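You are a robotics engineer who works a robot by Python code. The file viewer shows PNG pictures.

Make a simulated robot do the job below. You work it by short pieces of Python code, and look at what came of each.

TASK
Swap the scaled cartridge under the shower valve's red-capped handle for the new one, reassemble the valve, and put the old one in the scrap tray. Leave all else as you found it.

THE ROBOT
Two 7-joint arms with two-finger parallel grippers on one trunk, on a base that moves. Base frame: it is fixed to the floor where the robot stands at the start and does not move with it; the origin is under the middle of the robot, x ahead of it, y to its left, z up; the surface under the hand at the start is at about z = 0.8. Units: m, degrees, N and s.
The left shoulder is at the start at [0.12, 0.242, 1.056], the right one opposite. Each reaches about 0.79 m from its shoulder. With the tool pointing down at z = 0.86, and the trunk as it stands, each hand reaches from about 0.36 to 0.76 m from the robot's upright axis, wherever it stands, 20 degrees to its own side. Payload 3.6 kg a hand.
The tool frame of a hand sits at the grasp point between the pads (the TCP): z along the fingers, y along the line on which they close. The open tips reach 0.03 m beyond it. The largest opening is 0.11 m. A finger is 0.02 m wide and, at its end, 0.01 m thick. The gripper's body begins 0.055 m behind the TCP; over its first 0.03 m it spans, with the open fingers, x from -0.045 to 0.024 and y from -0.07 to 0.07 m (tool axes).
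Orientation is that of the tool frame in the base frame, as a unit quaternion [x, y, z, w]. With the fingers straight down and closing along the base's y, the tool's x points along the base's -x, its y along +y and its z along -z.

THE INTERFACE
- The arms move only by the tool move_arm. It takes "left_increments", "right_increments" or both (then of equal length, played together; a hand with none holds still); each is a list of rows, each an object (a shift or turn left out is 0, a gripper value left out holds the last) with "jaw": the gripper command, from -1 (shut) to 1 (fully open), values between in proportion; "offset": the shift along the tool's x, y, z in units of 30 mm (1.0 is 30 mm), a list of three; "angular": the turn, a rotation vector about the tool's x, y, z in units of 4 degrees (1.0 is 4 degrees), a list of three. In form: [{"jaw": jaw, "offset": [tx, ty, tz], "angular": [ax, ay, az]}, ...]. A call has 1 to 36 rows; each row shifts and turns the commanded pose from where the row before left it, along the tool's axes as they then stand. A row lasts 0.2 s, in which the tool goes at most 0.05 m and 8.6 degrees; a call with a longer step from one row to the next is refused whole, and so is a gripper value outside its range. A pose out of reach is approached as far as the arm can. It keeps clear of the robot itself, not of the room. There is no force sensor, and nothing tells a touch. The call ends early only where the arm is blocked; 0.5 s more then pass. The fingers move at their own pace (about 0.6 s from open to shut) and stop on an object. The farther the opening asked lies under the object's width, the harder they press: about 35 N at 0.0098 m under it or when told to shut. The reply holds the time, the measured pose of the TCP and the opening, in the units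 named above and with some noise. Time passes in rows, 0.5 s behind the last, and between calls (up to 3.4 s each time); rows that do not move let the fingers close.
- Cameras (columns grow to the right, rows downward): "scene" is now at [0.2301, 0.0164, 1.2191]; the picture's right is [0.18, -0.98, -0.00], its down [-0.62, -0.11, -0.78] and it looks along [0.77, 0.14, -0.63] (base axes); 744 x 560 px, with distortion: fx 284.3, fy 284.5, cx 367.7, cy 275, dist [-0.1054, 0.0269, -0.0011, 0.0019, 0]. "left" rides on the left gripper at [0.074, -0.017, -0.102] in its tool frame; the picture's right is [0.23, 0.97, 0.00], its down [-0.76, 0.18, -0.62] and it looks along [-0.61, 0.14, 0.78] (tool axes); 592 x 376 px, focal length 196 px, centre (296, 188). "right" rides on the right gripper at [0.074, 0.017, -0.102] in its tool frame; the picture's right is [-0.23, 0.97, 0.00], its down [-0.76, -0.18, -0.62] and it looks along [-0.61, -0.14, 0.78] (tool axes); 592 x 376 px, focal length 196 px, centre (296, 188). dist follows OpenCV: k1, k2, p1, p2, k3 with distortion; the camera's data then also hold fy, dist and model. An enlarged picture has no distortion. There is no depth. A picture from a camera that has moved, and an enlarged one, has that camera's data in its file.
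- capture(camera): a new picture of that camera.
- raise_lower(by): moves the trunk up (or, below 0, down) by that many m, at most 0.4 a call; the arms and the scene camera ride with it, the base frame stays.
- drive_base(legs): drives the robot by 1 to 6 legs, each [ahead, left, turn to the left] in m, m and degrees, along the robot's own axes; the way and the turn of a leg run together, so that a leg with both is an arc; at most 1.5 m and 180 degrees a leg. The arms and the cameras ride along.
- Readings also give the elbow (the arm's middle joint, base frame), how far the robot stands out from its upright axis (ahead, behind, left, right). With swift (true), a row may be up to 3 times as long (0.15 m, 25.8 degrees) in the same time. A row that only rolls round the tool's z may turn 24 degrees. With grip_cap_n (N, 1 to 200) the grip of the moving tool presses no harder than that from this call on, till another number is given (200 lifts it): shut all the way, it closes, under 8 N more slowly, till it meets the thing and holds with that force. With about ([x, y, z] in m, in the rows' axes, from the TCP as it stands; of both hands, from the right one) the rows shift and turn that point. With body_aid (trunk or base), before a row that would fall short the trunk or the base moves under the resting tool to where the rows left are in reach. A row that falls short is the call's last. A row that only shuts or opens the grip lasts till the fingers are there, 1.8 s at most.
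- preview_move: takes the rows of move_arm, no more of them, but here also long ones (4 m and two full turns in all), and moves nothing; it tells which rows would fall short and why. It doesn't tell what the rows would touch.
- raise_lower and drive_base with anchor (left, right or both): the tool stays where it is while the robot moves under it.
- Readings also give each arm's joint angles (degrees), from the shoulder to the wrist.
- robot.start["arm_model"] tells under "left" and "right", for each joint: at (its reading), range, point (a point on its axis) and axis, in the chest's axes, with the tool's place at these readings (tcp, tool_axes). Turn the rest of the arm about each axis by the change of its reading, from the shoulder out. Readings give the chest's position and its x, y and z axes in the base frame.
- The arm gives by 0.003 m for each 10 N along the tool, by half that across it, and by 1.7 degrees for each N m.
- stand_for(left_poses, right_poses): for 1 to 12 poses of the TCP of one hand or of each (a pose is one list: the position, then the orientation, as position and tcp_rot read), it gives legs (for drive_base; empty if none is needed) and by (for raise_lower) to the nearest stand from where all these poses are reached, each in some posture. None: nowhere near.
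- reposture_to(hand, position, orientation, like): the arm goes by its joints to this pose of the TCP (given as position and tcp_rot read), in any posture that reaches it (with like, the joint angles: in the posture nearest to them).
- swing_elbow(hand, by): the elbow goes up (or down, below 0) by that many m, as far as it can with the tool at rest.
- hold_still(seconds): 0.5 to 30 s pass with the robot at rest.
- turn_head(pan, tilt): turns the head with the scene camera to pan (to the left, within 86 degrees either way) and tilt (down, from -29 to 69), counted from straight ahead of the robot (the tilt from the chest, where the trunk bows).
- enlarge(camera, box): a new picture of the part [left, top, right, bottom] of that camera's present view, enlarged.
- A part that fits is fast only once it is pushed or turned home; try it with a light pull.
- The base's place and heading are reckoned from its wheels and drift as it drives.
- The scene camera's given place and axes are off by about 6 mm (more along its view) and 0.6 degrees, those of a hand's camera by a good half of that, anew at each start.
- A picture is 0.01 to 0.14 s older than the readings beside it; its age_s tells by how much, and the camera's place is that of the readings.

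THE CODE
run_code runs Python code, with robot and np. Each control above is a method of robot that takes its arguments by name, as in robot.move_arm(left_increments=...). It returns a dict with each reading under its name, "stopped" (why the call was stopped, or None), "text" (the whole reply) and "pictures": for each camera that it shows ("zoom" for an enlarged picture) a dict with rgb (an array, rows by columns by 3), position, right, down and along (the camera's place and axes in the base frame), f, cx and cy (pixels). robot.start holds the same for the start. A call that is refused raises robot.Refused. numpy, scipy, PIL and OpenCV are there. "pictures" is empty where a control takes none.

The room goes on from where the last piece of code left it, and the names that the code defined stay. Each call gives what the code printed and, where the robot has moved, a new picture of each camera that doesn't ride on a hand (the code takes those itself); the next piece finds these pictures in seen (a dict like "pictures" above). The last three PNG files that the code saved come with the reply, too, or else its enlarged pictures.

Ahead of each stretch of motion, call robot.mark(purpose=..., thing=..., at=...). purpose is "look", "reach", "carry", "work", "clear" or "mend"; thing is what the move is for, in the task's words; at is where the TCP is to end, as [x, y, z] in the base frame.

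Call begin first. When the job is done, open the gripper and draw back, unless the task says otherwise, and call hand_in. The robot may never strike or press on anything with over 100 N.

Request:
begin()

```text
The code runs in /workdir/runs/start0.
time_s: 0.0
left_position: [0.4458, 0.2578, 1.0038]
left_tcp_rot: [0.0, 1.0, 0.0, 0.0]
left_opening: 0.11
left_joint angles: [125.5, 59.0, -85.4, 119.7, 156.0, -129.4, 110.0]
left_elbow: [0.2936, 0.4939, 1.121]
right_position: [0.4816, -0.131, 1.0227]
right_tcp_rot: [0.0, 1.0, 0.0, -0.002]
right_opening: 0.1099
right_joint angles: [138.7, 33.7, -101.1, 105.8, -97.8, 109.8, -146.0]
right_elbow: [0.3575, -0.3917, 1.1983]
trunk travel left (down, up): [-0.175, 0.588]
robot x, y, heading: [-0.0003, -0.0012, -0.1]
stands out: [0.539, 0.28, 0.56, 0.456]
chest position: [0.1033, -0.0006, 1.0617]
chest axes: [[0.9594, 0.0, -0.2819], [0.0, 1.0, -0.0001], [0.2819, 0.0001, 0.9594]]
head pan, tilt: [10.4, 38.7]
at 0 s; pictures: scene
```

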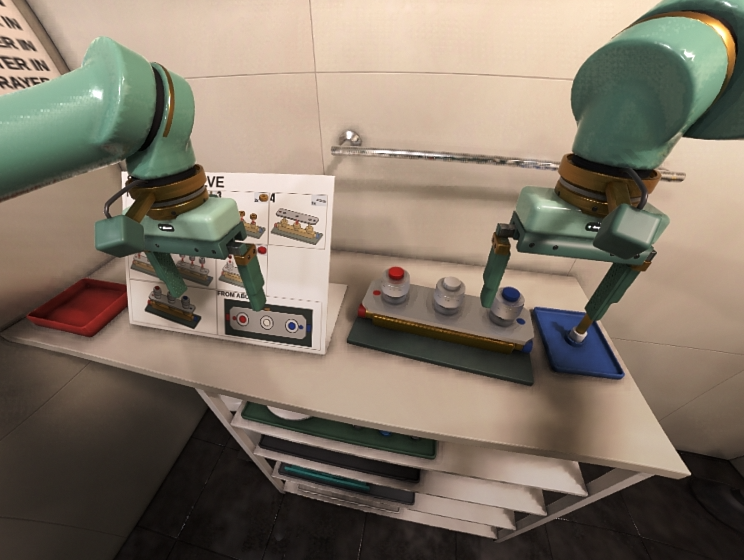

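```python
from PIL import Image
import json
print(robot.start.keys())
print(json.dumps(robot.start['arm_model'],default=str))
def save(p,name,scale=1):
    im=Image.fromarray(np.asarray(p['rgb']).astype(np.uint8))
    if scale!=1: im=im.resize((int(im.width*scale),int(im.height*scale)),Image.LANCZOS)
    im.save(name)
def info(p): return {k:(np.round(v,4).tolist() if not isinstance(v,str) else v) for k,v in p.items() if k!='rgb'}
S0=robot.start['pictures']['scene']; print(info(S0))
L0=robot.capture(camera='left')['pictures']['left']; save(L0,'L0.png',2)
R0=robot.capture(camera='right')['pictures']['right']; save(R0,'R0.png',2)
Z=robot.enlarge(camera='scene',box=[330,240,630,400])['pictures']['zoom']; save(Z,'Z0.png'); print(info(Z),Z['rgb'].shape)
```

```text
dict_keys(['stopped', 'text', 'time_s', 'left_position', 'left_tcp_rot', 'left_opening', 'left_joint angles', 'left_elbow', 'right_position', 'right_tcp_rot', 'right_opening', 'right_joint angles', 'right_elbow', 'trunk travel left (down, up)', 'robot x, y, heading', 'stands out', 'chest position', 'chest axes', 'head pan, tilt', 'pictures', 'arm_model'])
{"left": {"at": [125.54, 59.02, -85.41, 119.73, 156.0, -129.36, 109.99], "range": [[-66.0, 170.0], [-23.0, 147.0], [-147.0, 147.0], [2.0, 144.0], [-164.0, 164.0], [-164.0, 164.0], [-172.0, 172.0]], "point": [[0.0192, 0.1736, 0.0001], [0.0192, 0.2416, 0.0001], [0.0584, 0.3219, 0.0282], [0.1688, 0.4942, 0.11], [0.2215, 0.4282, 0.157], [0.2912, 0.2577, 0.2235], [0.3067, 0.2577, 0.1708]], "axis": [[0.0, -1.0, -0.0001], [-0.5817, -0.0001, 0.8134], [-0.4187, -0.8573, -0.2995], [0.6357, -0.0411, -0.7709], [-0.3556, 0.8708, -0.3396], [-0.922, 0.2955, 0.2502], [-0.2821, 0.0002, 0.9594]], "slides": [false, false, false, false, false, false, false], "tcp": [0.3448, 0.2576, 0.0412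], "tool_axes": [[-0.9594, -0.0008, -0.2821], [-0.0007, 1.0, -0.0004], [0.2821, -0.0002, -0.9594]]}, "right": {"at": [138.67, 33.7, -101.08, 105.77, -97.81, 109.77, -145.96], "range": [[-66.0, 170.0], [-23.0, 147.0], [-147.0, 147.0], [2.0, 144.0], [-164.0, 164.0], [-164.0, 164.0], [-172.0, 172.0]], "point": [[0.0192, -0.1738, 0.0001], [0.0192, -0.2418, 0.0001], [0.0706, -0.2937, 0.0586], [0.2052, -0.3911, 0.2034], [0.2555, -0.3139, 0.2325], [0.3212, -0.1305, 0.2525], [0.3367, -0.1305, 0.1997]], "axis": [[0.0, -1.0, -0.0001], [0.7514, 0.0001, -0.6599], [0.549, -0.5549, 0.625], [-0.667, 0.1598, 0.7277], [0.3355, 0.9365, 0.102], [-0.3244, 0.7174, -0.6165], [0.2815, -0.0001, -0.9596]], "slides": [false, false, false, false, false, false, false], "tcp": [0.3747, -0.1305, 0.0702], "tool_axes": [[-0.9596, -0.0001, -0.2815], [0.0, 1.0, -0.0001], [0.2815, -0.0001, -0.9596]]}}
{'position': [0.2301, 0.0164, 1.2191], 'right': [0.1809, -0.9835, -0.0001], 'down': [-0.6154, -0.1132, -0.78], 'along': [0.7672, 0.1412, -0.6257], 'f': 284.3, 'cx': 367.7, 'cy': 275.0, 'fy': 284.5, 'dist': [-0.1054, 0.0269, -0.0011, 0.0019, 0.0], 'model': 'radial', 'age_s': 0.084}
{'position': [0.2301, 0.0164, 1.2191], 'right': [0.1809, -0.9835, -0.0001], 'down': [-0.6154, -0.1132, -0.78], 'along': [0.7672, 0.1412, -0.6257], 'f': 650.3, 'cx': 88.6, 'cy': 167.9, 'age_s': 0.084} (564, 744, 3)
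at 0 s; pictures: L0.png, R0.png, Z0.png
```

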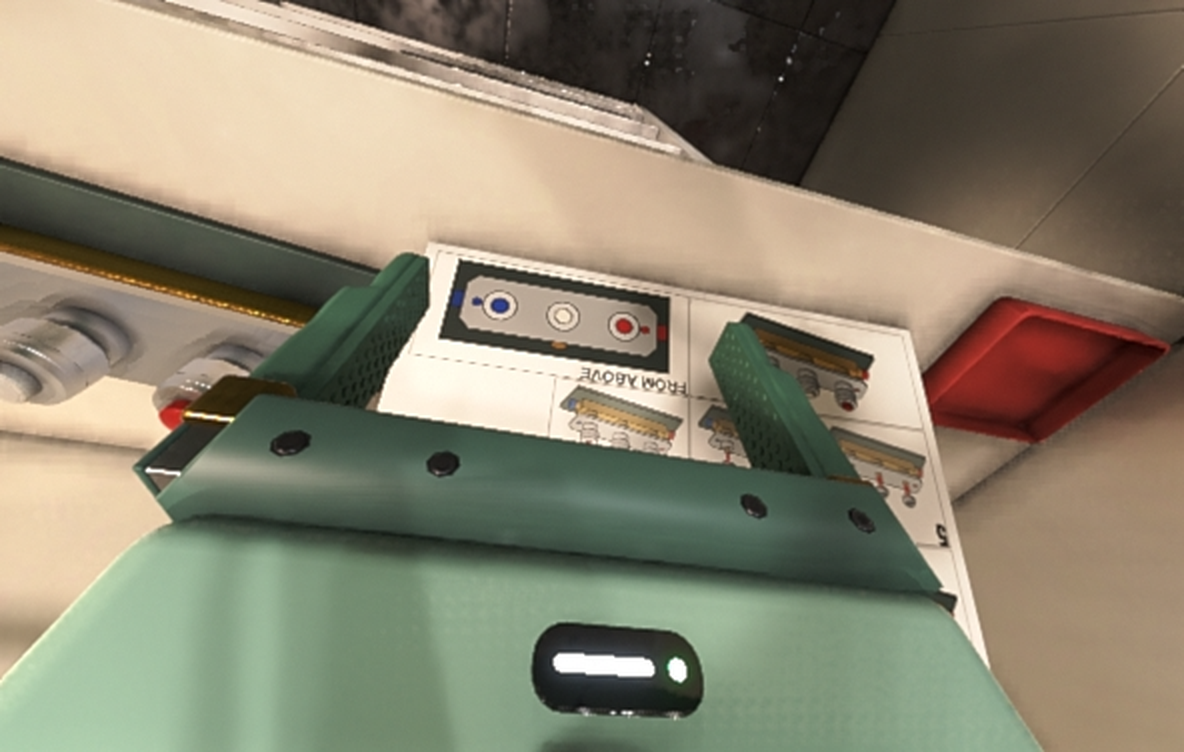

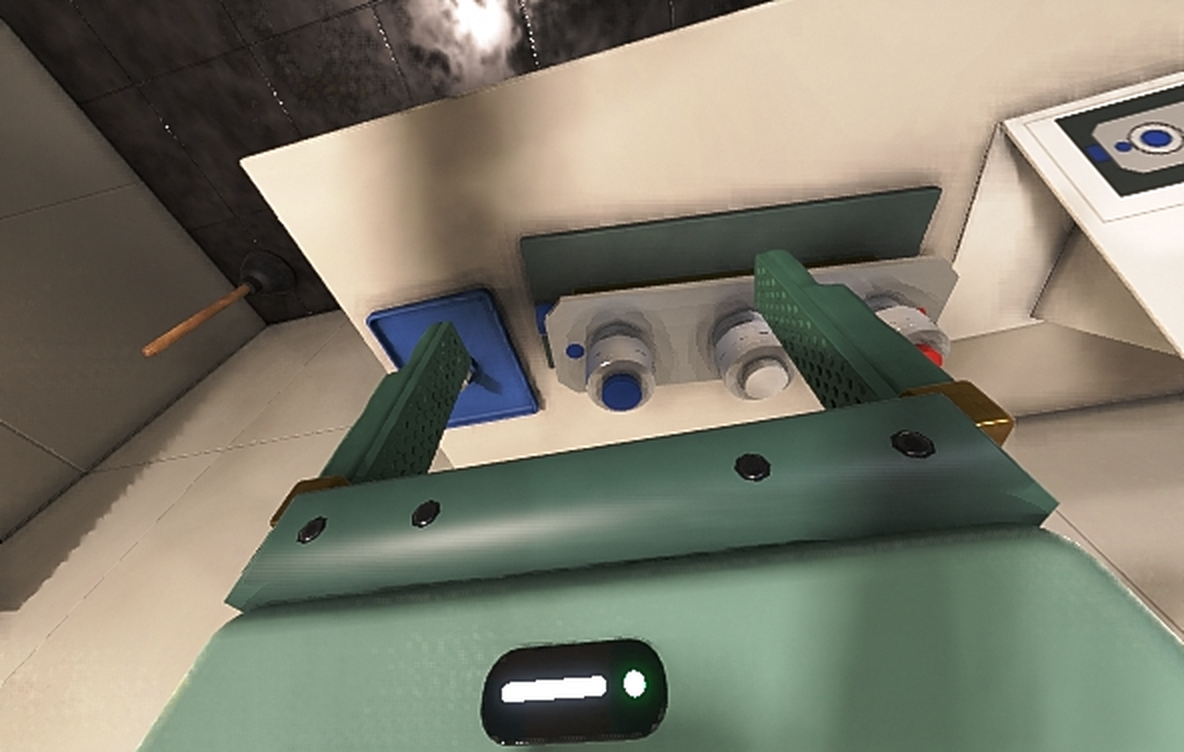

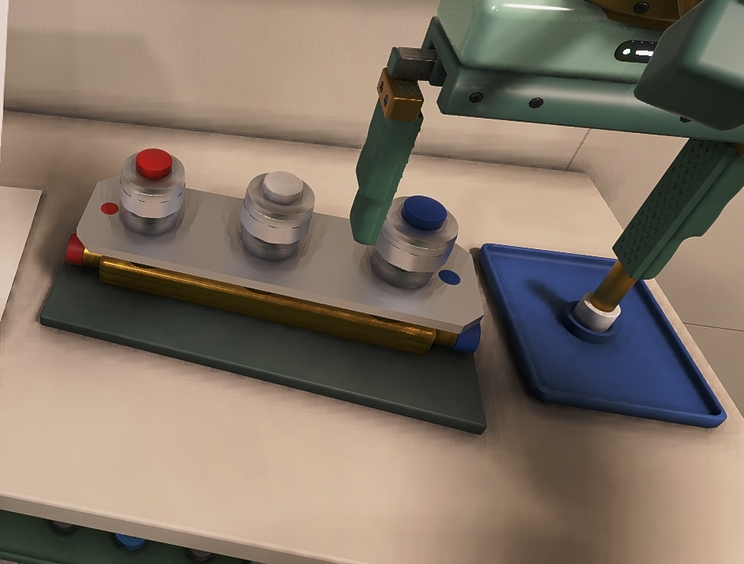

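```python
Z=robot.enlarge(camera='scene',box=[115,165,345,360])['pictures']['zoom']; save(Z,'Z0.png',1.5)
Z=robot.enlarge(camera='left',box=[180,100,500,330])['pictures']['zoom']; Image.fromarray(Z['rgb']).rotate(180).resize((1184,int(Z['rgb'].shape[0]*1184/Z['rgb'].shape[1]))).save('Z1.png')
Z=robot.enlarge(camera='scene',box=[200,380,600,560])['pictures']['zoom']; save(Z,'Z2.png',1.5)
```

```text
at 0 s; pictures: Z0.png, Z1.png, Z2.png
```

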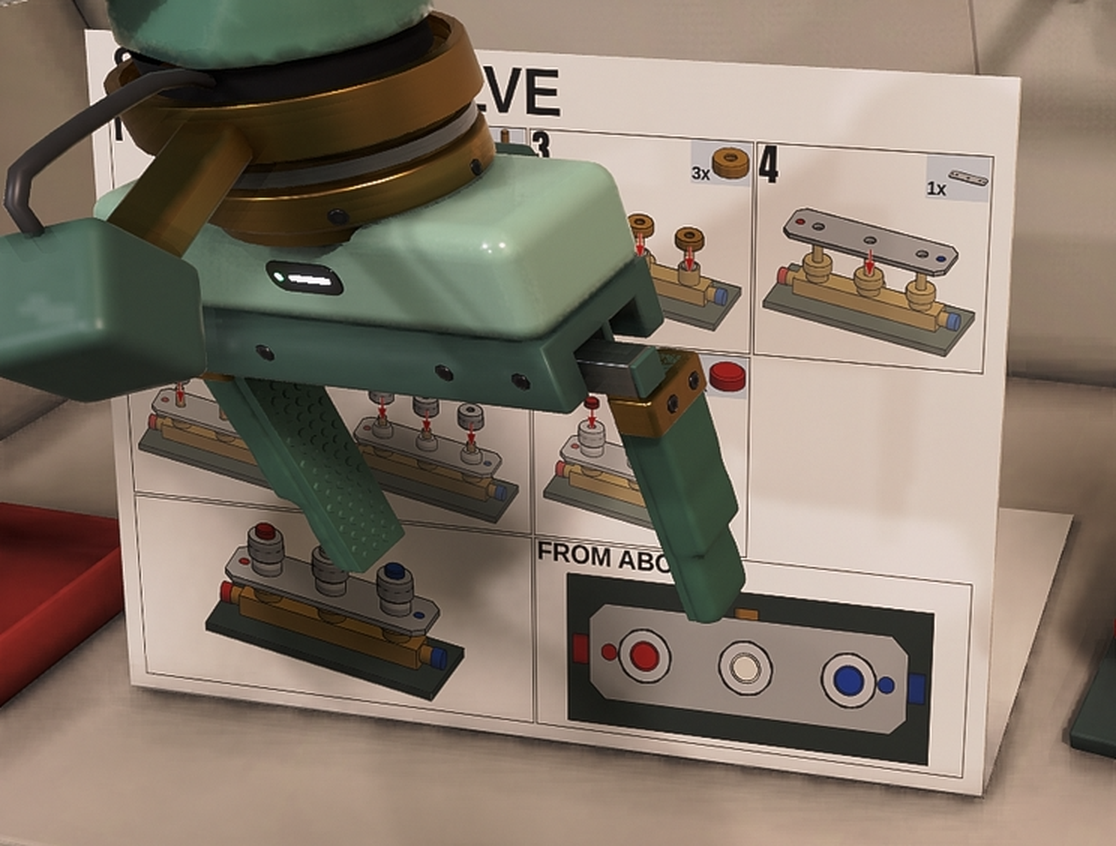

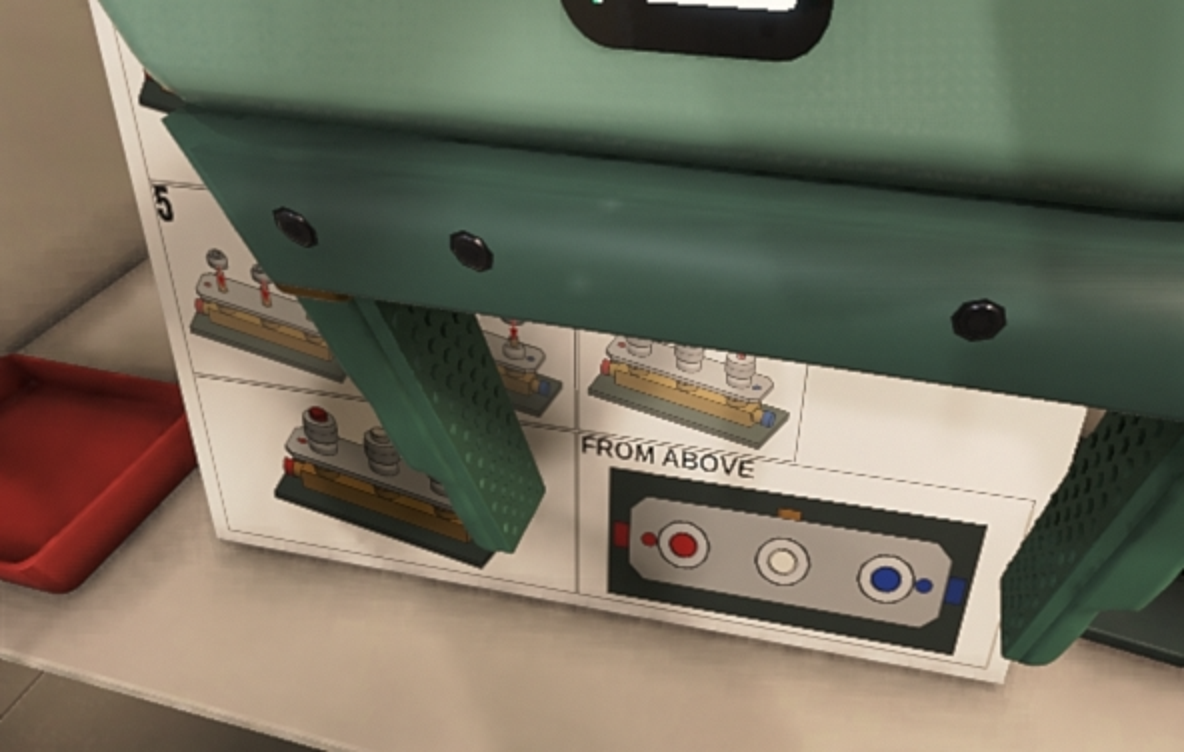

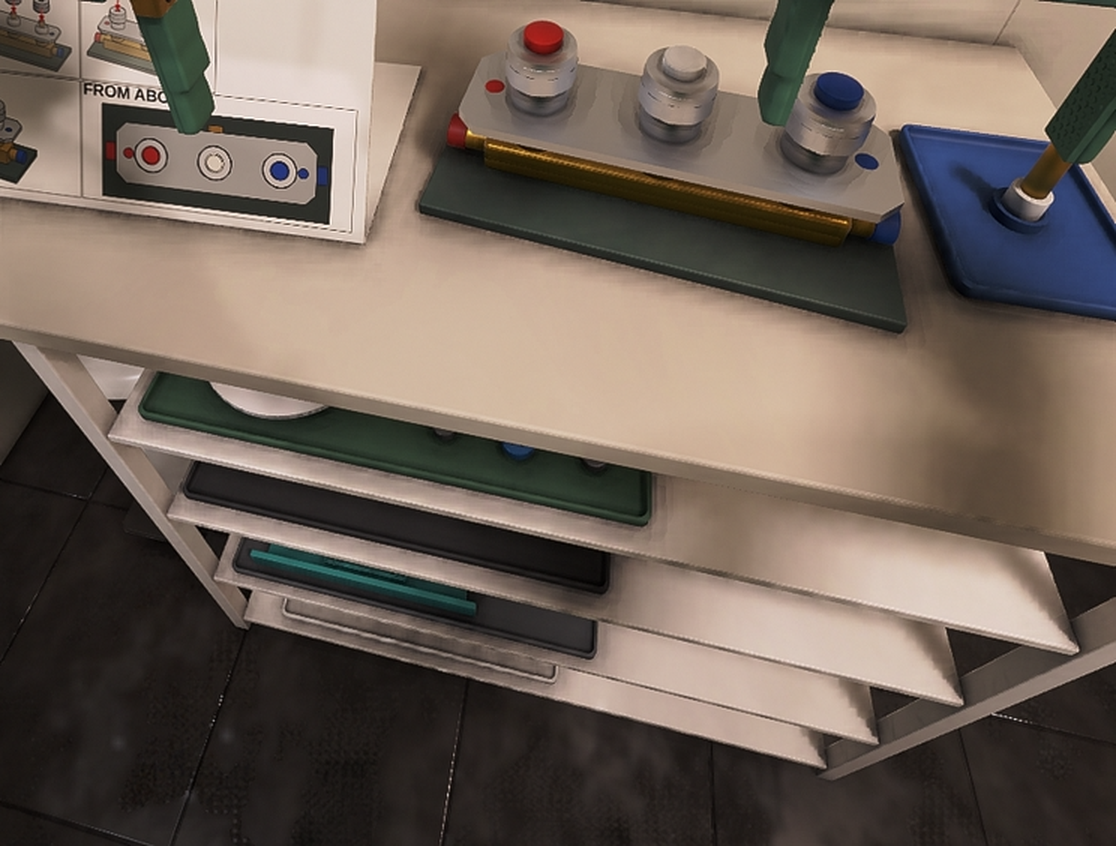

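```python
import cv2
from scipy.spatial.transform import Rotation as Rot
np.set_printoptions(precision=4,suppress=True,linewidth=160)
def ray(p,u,v):
    if 'dist' in p and p['dist'] is not None and np.any(p['dist']):
        K=np.array([[p['f'],0,p['cx']],[0,p.get('fy',p['f']),p['cy']],[0,0,1.]])
        x,y=cv2.undistortPointsIter(np.array([[[u,v]]],float),K,np.array(p['dist'],float),None,None,(3,100,1e-9))[0,0]
    else:
        x=(u-p['cx'])/p['f']; y=(v-p['cy'])/p.get('fy',p['f'])
    d=np.array(p['along'])+x*np.array(p['right'])+y*np.array(p['down'])
    return np.array(p['position'],float),d/np.linalg.norm(d)
def onz(p,u,v,z):
    o,d=ray(p,u,v); return o+d*(z-o[2])/d[2]
def proj(p,X):
    X=np.atleast_2d(np.array(X,float))-np.array(p['position'])
    c=np.stack([X@np.array(p['right']),X@np.array(p['down']),X@np.array(p['along'])],1)
    x=c[:,0]/c[:,2]; y=c[:,1]/c[:,2]
    if 'dist' in p and p['dist'] is not None:
        k1,k2,p1,p2,k3=p['dist']; r2=x*x+y*y; g=1+k1*r2+k2*r2**2+k3*r2**3
        x,y=x*g+2*p1*x*y+p2*(r2+2*x*x), y*g+p1*(r2+2*y*y)+2*p2*x*y
    return np.stack([x*p['f']+p['cx'],y*p.get('fy',p['f'])+p['cy']],1).squeeze()
def tri(*obs):
    A=np.zeros((3,3));b=np.zeros(3);rs=[]
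    for p,u,v in obs:
        o,d=ray(p,u,v);M=np.eye(3)-np.outer(d,d);A+=M;b+=M@o;rs.append((o,M))
    X=np.linalg.solve(A,b)
    return X,[round(float(np.linalg.norm(M@(X-o))),4) for o,M in rs]
def zoom(cam,box,name=None,scale=1):
    z=robot.enlarge(camera=cam,box=[int(b) for b in box])['pictures']['zoom']
    if name: save(z,name,scale)
    return z
ZS=zoom('scene',[350,250,470,340],'Z0.png',1.5)
ZS2=zoom('scene',[440,265,560,355],'Z1.png',1.5)
ZR=zoom('right',[250,90,490,240],'Z2.png',1.5)
print(info(ZS),ZS['rgb'].shape,info(ZR),ZR['rgb'].shape)
for n,(u,v) in dict(bFL=(347,343),bFR=(533,385),tFR=(691,475),tFL=(0,333),tBR=(577,277),sheetR=(325,354),sheetL=(130,323),redFL=(28,320),redFR=(91,336),redBL=(83,281),blueFL=(553,372),blueFR=(623,379),blueBL=(533,309)).items(): print(n,onz(S0,u,v,0.8))
```

```text
{'position': [0.2301, 0.0164, 1.2191], 'right': [0.1809, -0.9835, -0.0001], 'down': [-0.6154, -0.1132, -0.78], 'along': [0.7672, 0.1412, -0.6257], 'f': 1734.9, 'cx': 108.7, 'cy': 157.2, 'age_s': 0.084} (564, 744, 3) {'position': [0.4087, -0.1129, 1.1249], 'right': [0.2259, 0.9742, 0.0], 'down': [0.7624, -0.1769, 0.6226], 'along': [0.6064, -0.1406, -0.7826], 'f': 484.1, 'cx': 113.5, 'cy': 244.7, 'age_s': 0.085} (376, 592, 3)
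bFL [0.5421 0.1123 0.8   ]
bFR [ 0.5089 -0.2077  0.8   ]
tFR [ 0.404  -0.3849  0.8   ]
tFL [0.4182 0.8202 0.8   ]
tBR [ 0.8283 -0.3955  0.8   ]
sheetR [0.5112 0.1449 0.8   ]
sheetL [0.4977 0.5673 0.8   ]
redFL [0.4564 0.806  0.8   ]
redFR [0.4504 0.622  0.8   ]
redBL [0.5887 0.8137 0.8   ]
blueFL [ 0.5396 -0.2491  0.8   ]
blueFR [ 0.5422 -0.3694  0.8   ]
blueBL [ 0.6938 -0.2527  0.8   ]
at 0 s; pictures: Z0.png, Z1.png, Z2.png
```

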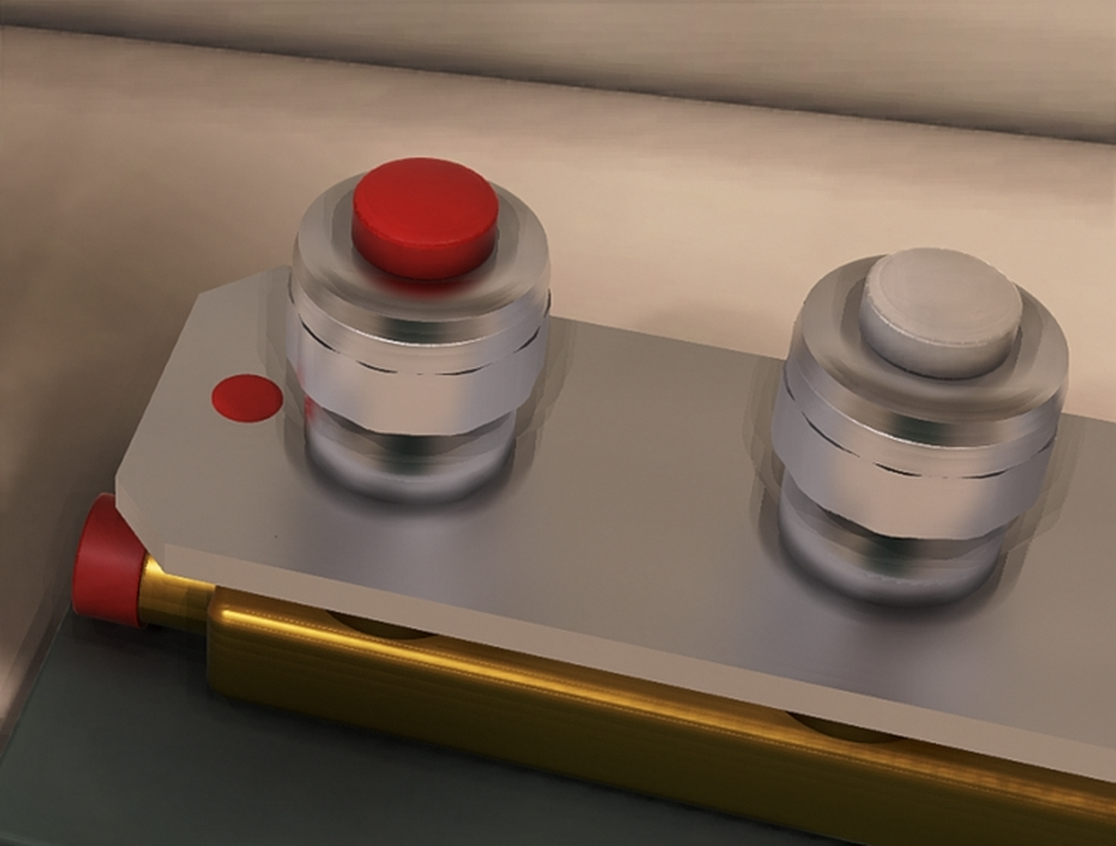

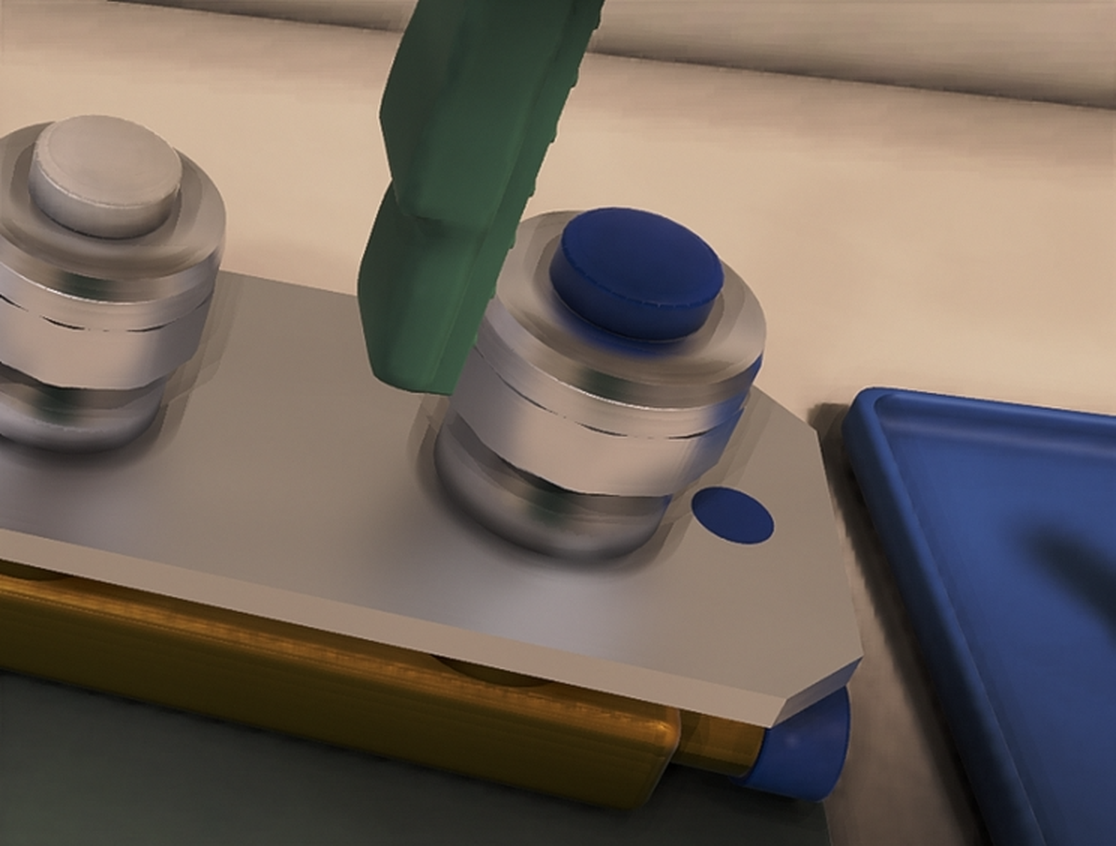

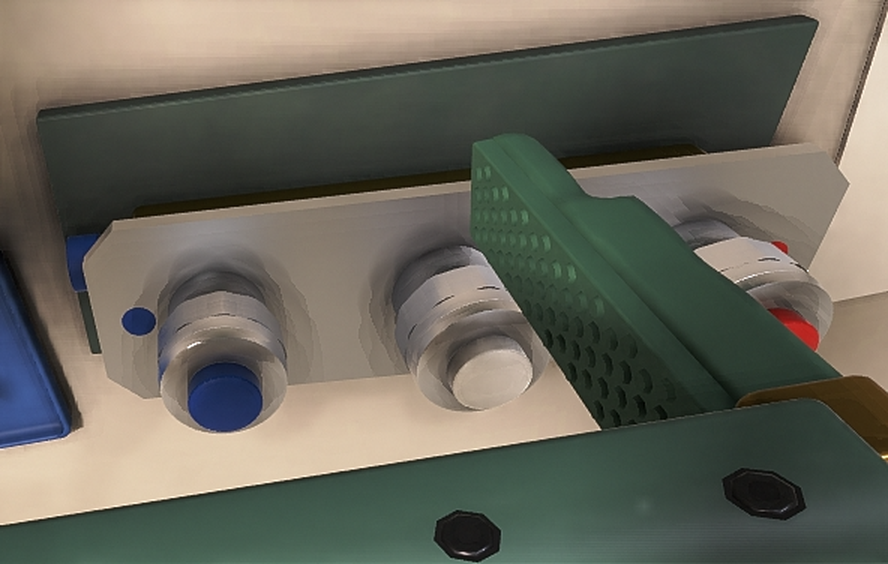

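```python
s=1/1.5
print('blue cap',tri((ZS2,643*s,257*s),(ZR,225*s,403*s)))
print('white cap',tri((ZS,943*s,300*s),(ZR,492*s,378*s)))
print('blue dot',tri((ZS2,733*s,515*s),(ZR,139*s,321*s)))
print('plate FR1',tri((ZS2,776*s,698*s),(ZR,113*s,232*s)))
print('plate FR2',tri((ZS2,862*s,655*s),(ZR,84*s,262*s)))
print('plate FL1',tri((ZS,165*s,545*s),(ZR,824*s,151*s)))
print('plate FL2',tri((ZS,117*s,475*s),(ZR,849*s,183*s)))
print('base FR',tri((S0,533,382),(ZR,38*s,118*s)))
print('base FL',tri((S0,347,340),(ZR,818*s,22*s)))
print('table FR',tri((S0,691,475),(R0,240/2,160/2)))
print('sheet R',tri((S0,325,354),(R0,1003/2,122/2),(L0,429/2,242/2)))
ZC=zoom('scene',[520,285,640,390],'Z0.png',1.5)
ZRC=zoom('right',[170,130,290,230],'Z1.png',1.5)
ZL=zoom('left',[0,70,200,240],'Z2.png',1.5)
```

```text
blue cap (array([ 0.557 , -0.1312,  0.9533]), [0.0022, 0.0022])
white cap (array([ 0.5691, -0.0486,  0.9499]), [0.0016, 0.0016])
blue dot (array([ 0.5574, -0.162 ,  0.898 ]), [0.003, 0.003])
plate FR1 (array([ 0.5231, -0.163 ,  0.8905]), [0.0028, 0.0028])
plate FR2 (array([ 0.5287, -0.1751,  0.8976]), [0.003, 0.003])
plate FL1 (array([0.5468, 0.0747, 0.8933]), [0.0014, 0.0014])
plate FL2 (array([0.5606, 0.0858, 0.8945]), [0.0009, 0.0009])
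base FR (array([ 0.4978, -0.1921,  0.8273]), [0.0028, 0.0028])
base FL (array([0.5292, 0.1084, 0.8287]), [0.002, 0.002])
table FR (array([ 0.4035, -0.3801,  0.8011]), [0.0027, 0.0027])
sheet R (array([0.5004, 0.1441, 0.815 ]), [0.0038, 0.0022, 0.0022])
at 0 s; pictures: Z0.png, Z1.png, Z2.png
```

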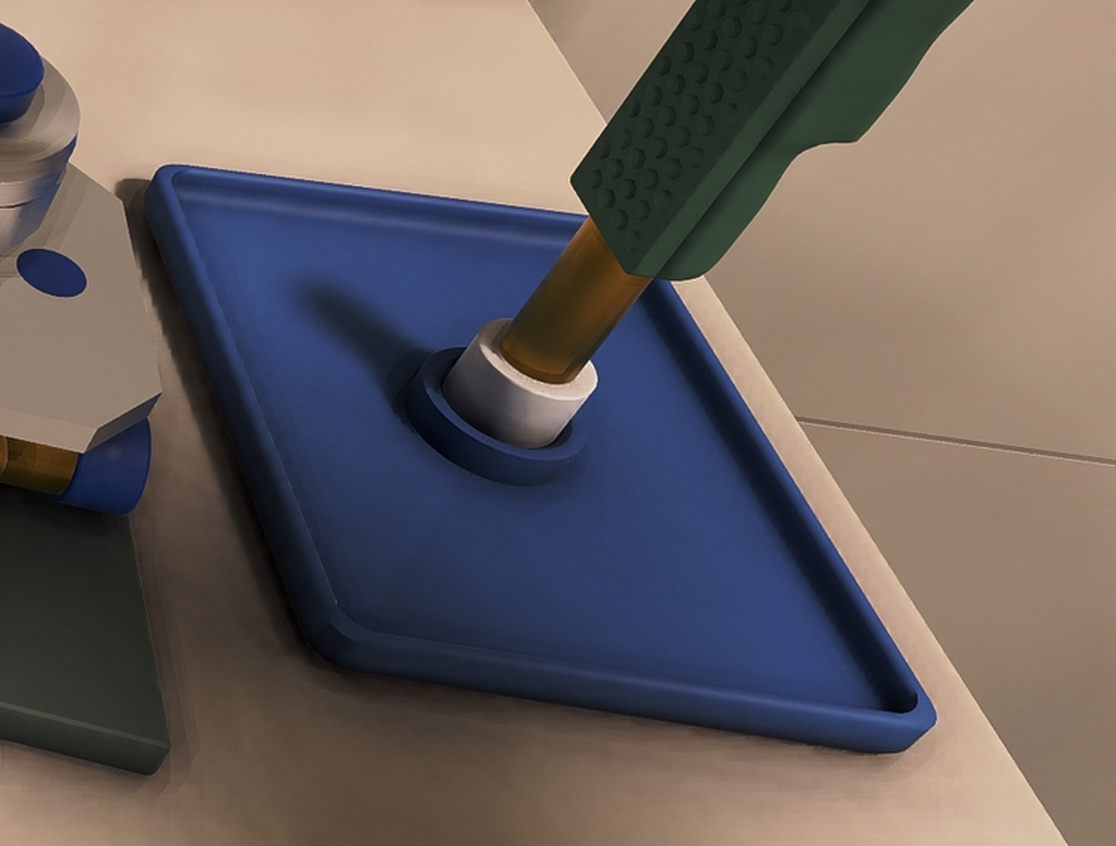

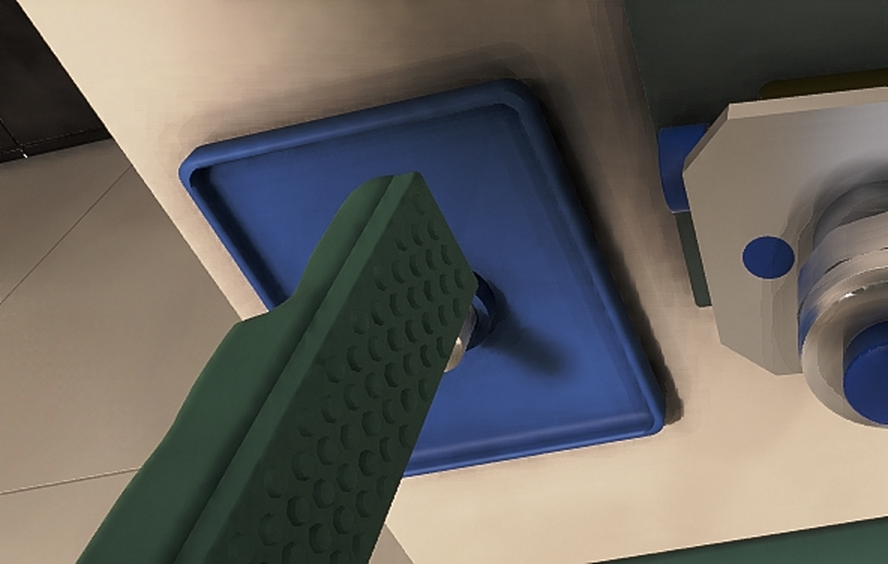

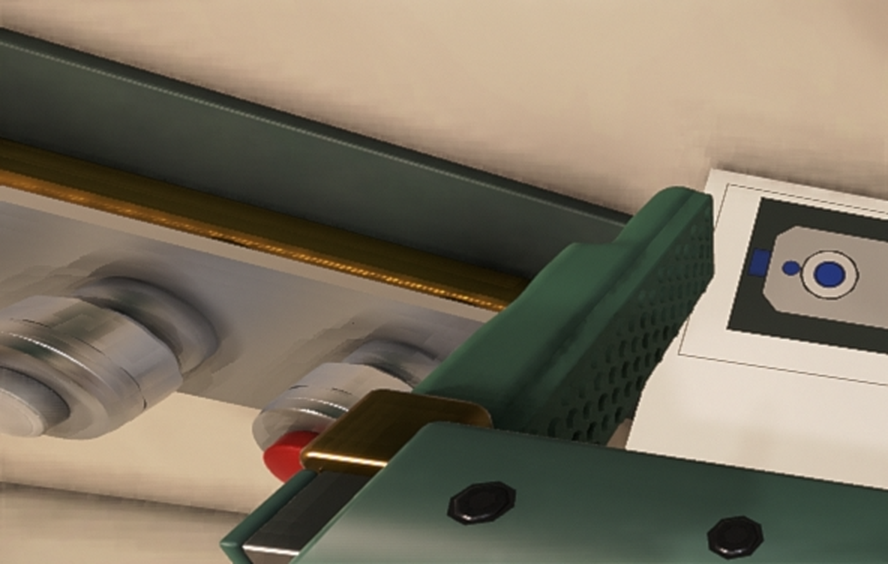

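```python
Za=zoom('scene',[0,0,160,120],'Z0.png',1.2)
Zb=zoom('scene',[0,250,160,370],'Z1.png',1.5)
Zc=zoom('left',[440,110,592,260],'Z2.png',1.5)
```

```text
at 0 s; pictures: Z0.png, Z1.png, Z2.png
```

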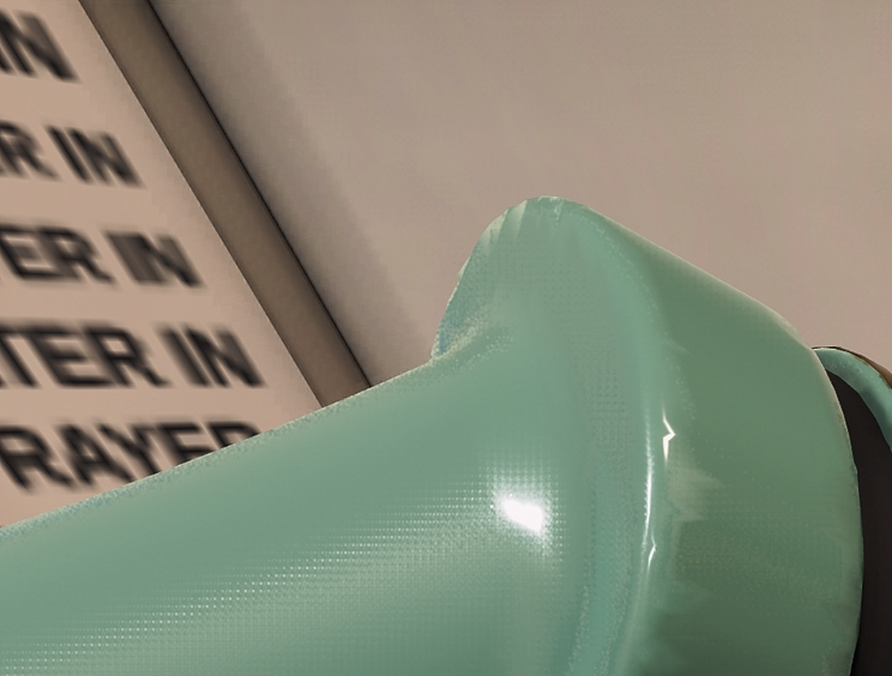

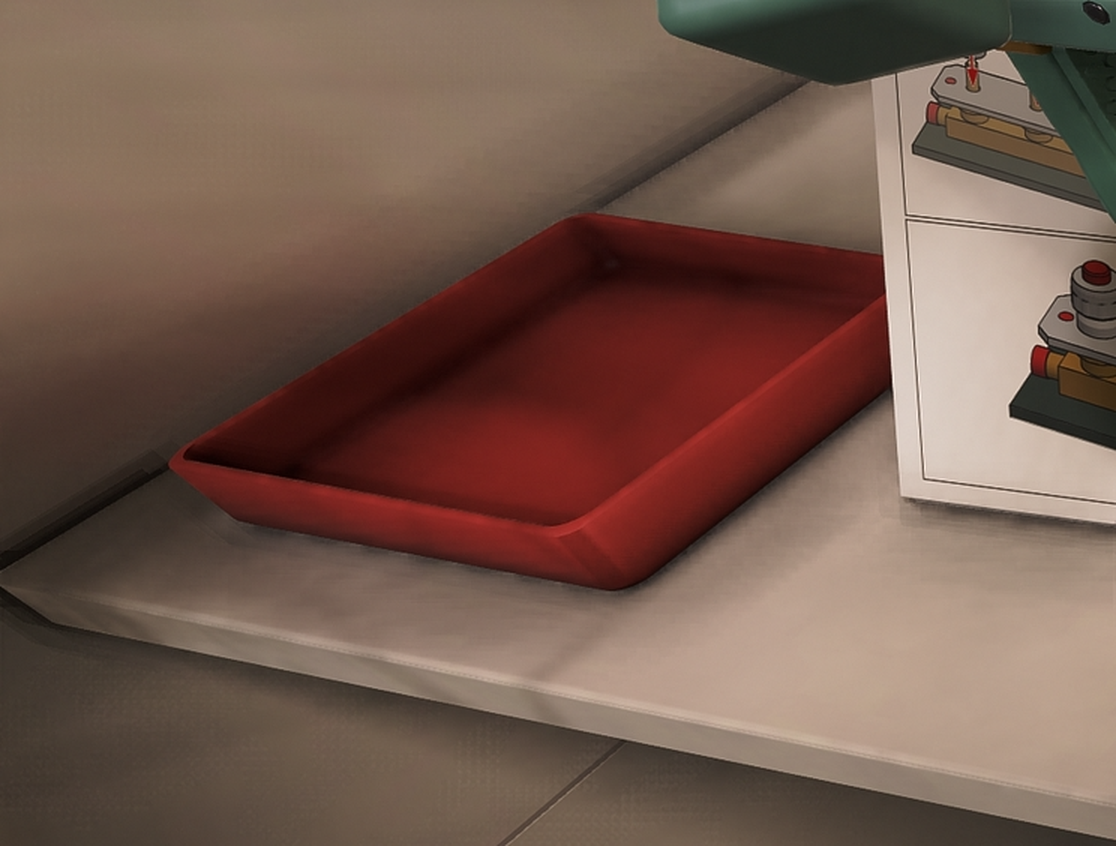

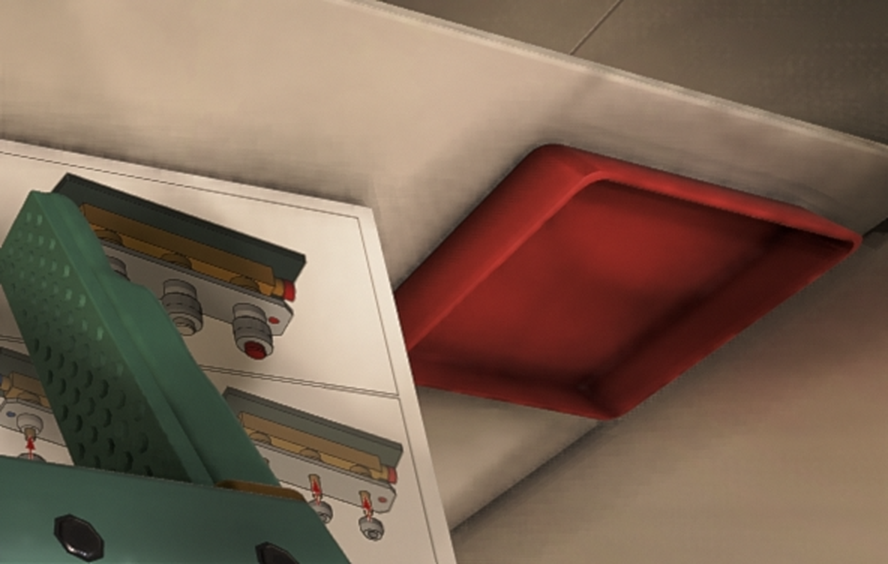

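```python
def onplane(p,u,v,ax,val):
    o,d=ray(p,u,v); return o+d*(val-o[ax])/d[ax]
print('TR',onplane(S0,335,176,1,0.148),onplane(S0,335,176,1,0.14))
print('TL',onplane(S0,122,172,1,0.57))
print('back foot',onz(S0,347,285,0.8))
print('wall base',onz(S0,340,251,0.8))
print('bar',onplane(S0,335,151,0,0.78),onplane(S0,683,177,0,0.78))
print('red cap',onz(ZS,425/1.5,203/1.5,0.95),onz(ZS,943/1.5,300/1.5,0.95),onz(ZS2,643/1.5,257/1.5,0.95))
print('white L',tri((ZS,943/1.5,300/1.5),(ZL,2/1.5,412/1.5)))
print('red L',tri((ZS,425/1.5,203/1.5),(ZL,296/1.5,463/1.5)))
r=robot.preview_move(left_increments=[{'offset':[-0.11/0.03,-0.21/0.03,0]}]); print(r['text'])
```

```text
TR [0.6582 0.148  1.0633] [0.6321 0.14   1.0727]
TL [0.6463 0.57   1.0611]
back foot [0.7    0.1505 0.8   ]
wall base [0.8302 0.2012 0.8   ]
bar [0.78   0.1822 1.0688] [ 0.78   -0.4419  1.0703]
red cap [0.5767 0.0355 0.95  ] [ 0.5665 -0.0488  0.95  ] [ 0.5582 -0.1335  0.95  ]
white L (array([ 0.5872, -0.0527,  0.9348]), [0.0011, 0.0011])
red L (array([0.5917, 0.0363, 0.9372]), [0.0009, 0.0009])
every row is in reach
at 0 s; pictures: scene
```

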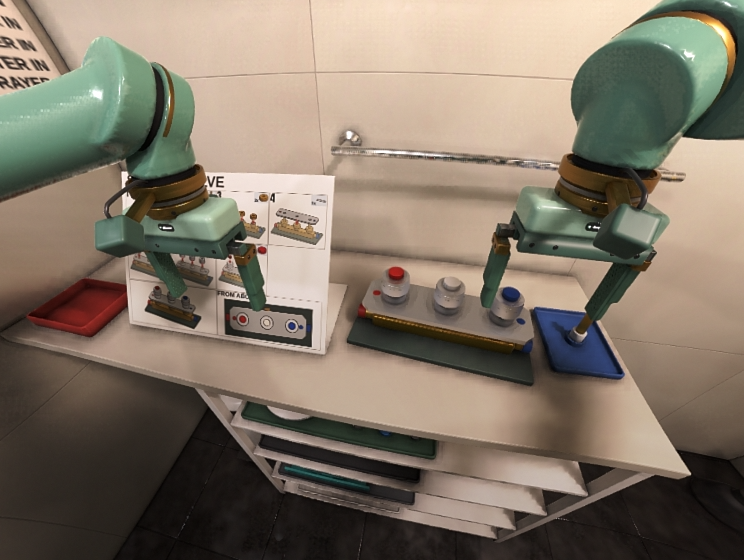

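```python
RD=Rot.from_quat([0,1,0,0])
def down(yaw=0): return Rot.from_euler('z',yaw,degrees=True)*RD
def jawv(w): return float(np.clip(w/0.055-1,-1,1))
ST={}
def upd(r):
    for k,v in r.items():
        if k not in('pictures','text'): ST[k]=v
upd(robot.start)
CMD={h:[np.array(ST[h+'_position']),Rot.from_quat(ST[h+'_tcp_rot']),0.11] for h in('left','right')}
def meas(h): return np.array(ST[h+'_position']),Rot.from_quat(ST[h+'_tcp_rot'])
def show(h):
    p,R=meas(h); c=CMD[h]
    e=(R*RD.inv()).as_rotvec(degrees=True)
    print(h,'t=%.1f'%ST['time_s'],'pos',p,'err mm',np.round((p-c[0])*1000,1),'rot',np.round(e,2),'open',ST[h+'_opening'],'stop',ST['stopped'],'chest',ST['chest position'],'base',ST['robot x, y, heading'])
def plan(h,wps,vmax=0.18,acc=0.45,blend=0.03,start=None):
    """wps: list of dict(p,R,w,v); returns a list of (pos,Rot,width) at 0.2 s steps along a corner-blended path"""
    p0,R0_,w0=start or CMD[h]
    P=[np.array(p0,float)];Rs=[R0_];W=[w0];V=[];B=[0]
    for w in wps:
        P.append(np.array(w.get('p',P[-1]),float));Rs.append(w.get('R',Rs[-1]));W.append(w.get('w',W[-1]));V.append(w.get('v',vmax));B.append(w.get('b',blend))
    n=len(P)-1
    Ls=[max(np.linalg.norm(P[i+1]-P[i]),np.degrees((Rs[i+1]*Rs[i].inv()).magnitude())*0.0055,1e-5) for i in range(n)]
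    cum=np.r_[0,np.cumsum(Ls)]; ss=np.linspace(0,cum[-1],1500)
    seg=np.clip(np.searchsorted(cum,ss,side='right')-1,0,n-1)
    def lin(s):
        i=int(np.clip(np.searchsorted(cum,s,side='right')-1,0,n-1));f=(s-cum[i])/Ls[i]
        return i,f,P[i]+f*(P[i+1]-P[i])
    def pos(s):
        for k in range(1,n):
            b=min(B[k],Ls[k-1]*0.5,Ls[k]*0.5)
            if b>0 and abs(s-cum[k])<b:
                t=(s-cum[k]+b)/(2*b);a=lin(cum[k]-b)[2];c=lin(cum[k]+b)[2]
                return (1-t)**2*a+2*t*(1-t)*P[k]+t*t*c
        return lin(s)[2]
    v=np.array([V[i] for i in seg],float);ds=ss[1]-ss[0];v[0]=v[-1]=0.012
    for i in range(1,len(v)): v[i]=min(v[i],np.sqrt(v[i-1]**2+2*acc*ds))
    for i in range(len(v)-2,-1,-1): v[i]=min(v[i],np.sqrt(v[i+1]**2+2*acc*ds))
    t=np.r_[0,np.cumsum(ds/(0.5*(v[1:]+v[:-1])))]
    N=max(1,int(np.ceil(t[-1]/0.2)));out=[]
    for k in range(1,N+1):
        s=np.interp(t[-1]*k/N,t,ss);i,f,_=lin(s)
        R=Rot.from_rotvec((Rs[i+1]*Rs[i].inv()).as_rotvec()*f)*Rs[i]
        out.append((pos(s),R,W[i+1]))
    return out
def rows_of(h,path):
    p,R,w=CMD[h];rows=[]
    for q,Rq,wq in path:
        rows.append({'jaw':jawv(wq),'offset':(R.inv().apply(q-p)/0.03).tolist(),'angular':((R.inv()*Rq).as_rotvec(degrees=True)/4).tolist()})
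        p,R=q,Rq
    return rows
def play(paths,**kw):
    N=max(len(p) for p in paths.values())
    paths={h:p+[p[-1]]*(N-len(p)) for h,p in paths.items()}
    for a in range(0,N,36):
        r=robot.move_arm(**{h+'_increments':rows_of(h,p[a:a+36]) for h,p in paths.items()},**kw); upd(r)
        for h,p in paths.items(): CMD[h]=list(p[a:a+36][-1])
        if r['stopped']:
            print('STOPPED',r['text']); raise RuntimeError('stopped')
    for h in paths: show(h)
    return r
def go(h,wps,cap=None,**kw):
    return play({h:plan(h,wps,**kw)},**({'grip_cap_n':cap} if cap else {}))
def grip(h,w,cap=None):
    return play({h:[(CMD[h][0],CMD[h][1],w)]},**({'grip_cap_n':cap} if cap else {}))
PIC={}
def snap(cam,key,box=None,name=None,scale=1.5):
    p=robot.capture(camera=cam)['pictures'][cam] if box is None else zoom(cam,box)
    p=dict(p); p['cam']=cam
    if cam!='scene': p['tcp']=meas(cam)
    PIC[key]=p
    if name: save(p,name,scale)
    return p
for k,p,c in [('ZS',ZS,'scene'),('ZS2',ZS2,'scene'),('ZR',ZR,'right'),('R0',R0,'right'),('L0',L0,'left'),('S0',S0,'scene'),('ZL',ZL,'left'),('ZC',ZC,'scene'),('ZRC',ZRC,'right')]:
    p=dict(p);p['cam']=c
    if c!='scene': p['tcp']=meas(c)
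    PIC[k]=p
YAW=-6
robot.mark(purpose='reach',thing='red cap',at=[0.575,0.038,1.0])
r=go('left',[dict(p=[0.575,0.038,1.0],R=down(YAW),w=0.06)])
print(r['text'])
snap('scene','sh1',[115,165,345,360],'Z0.png',1.8)
snap('left','L1',None,'Z1.png',2)
```

```text
left t=2.9 pos [0.5745 0.0384 1.0003] err mm [-0.5  0.4  0.3] rot [ 0.23  0.   -5.73] open 0.0601 stop None chest [0.1007, 0.0003, 1.0635] base [-0.0003, -0.0012, -0.1]
time_s: 2.9
left_position: [0.5745, 0.0384, 1.0003]
left_tcp_rot: [0.05, 0.999, 0.002, 0.0]
left_opening: 0.0601
left_joint angles: [118.9, 11.8, -84.2, 73.8, 144.7, -126.8, 102.9]
left_elbow: [0.4229, 0.2776, 1.1307]
right_position: [0.4818, -0.1309, 1.0227]
right_tcp_rot: [0.0, 1.0, 0.0, -0.002]
right_opening: 0.1099
right_joint angles: [138.4, 33.6, -101.2, 105.7, -97.9, 109.6, -145.9]
right_elbow: [0.354, -0.3923, 1.1982]
left joints allow a turn about the tool's z of: [300.0, -100.0]
trunk travel left (down, up): [-0.175, 0.588]
robot x, y, heading: [-0.0003, -0.0012, -0.1]
stands out: [0.63, 0.279, 0.344, 0.456]
chest position: [0.1007, 0.0003, 1.0635]
chest axes: [[0.96, 0.0, -0.28], [0.0, 1.0, 0.0], [0.28, 0.0, 0.96]]
head pan, tilt: [10.4, 38.7]
at 3 s; pictures: scene, Z0.png, Z1.png
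```

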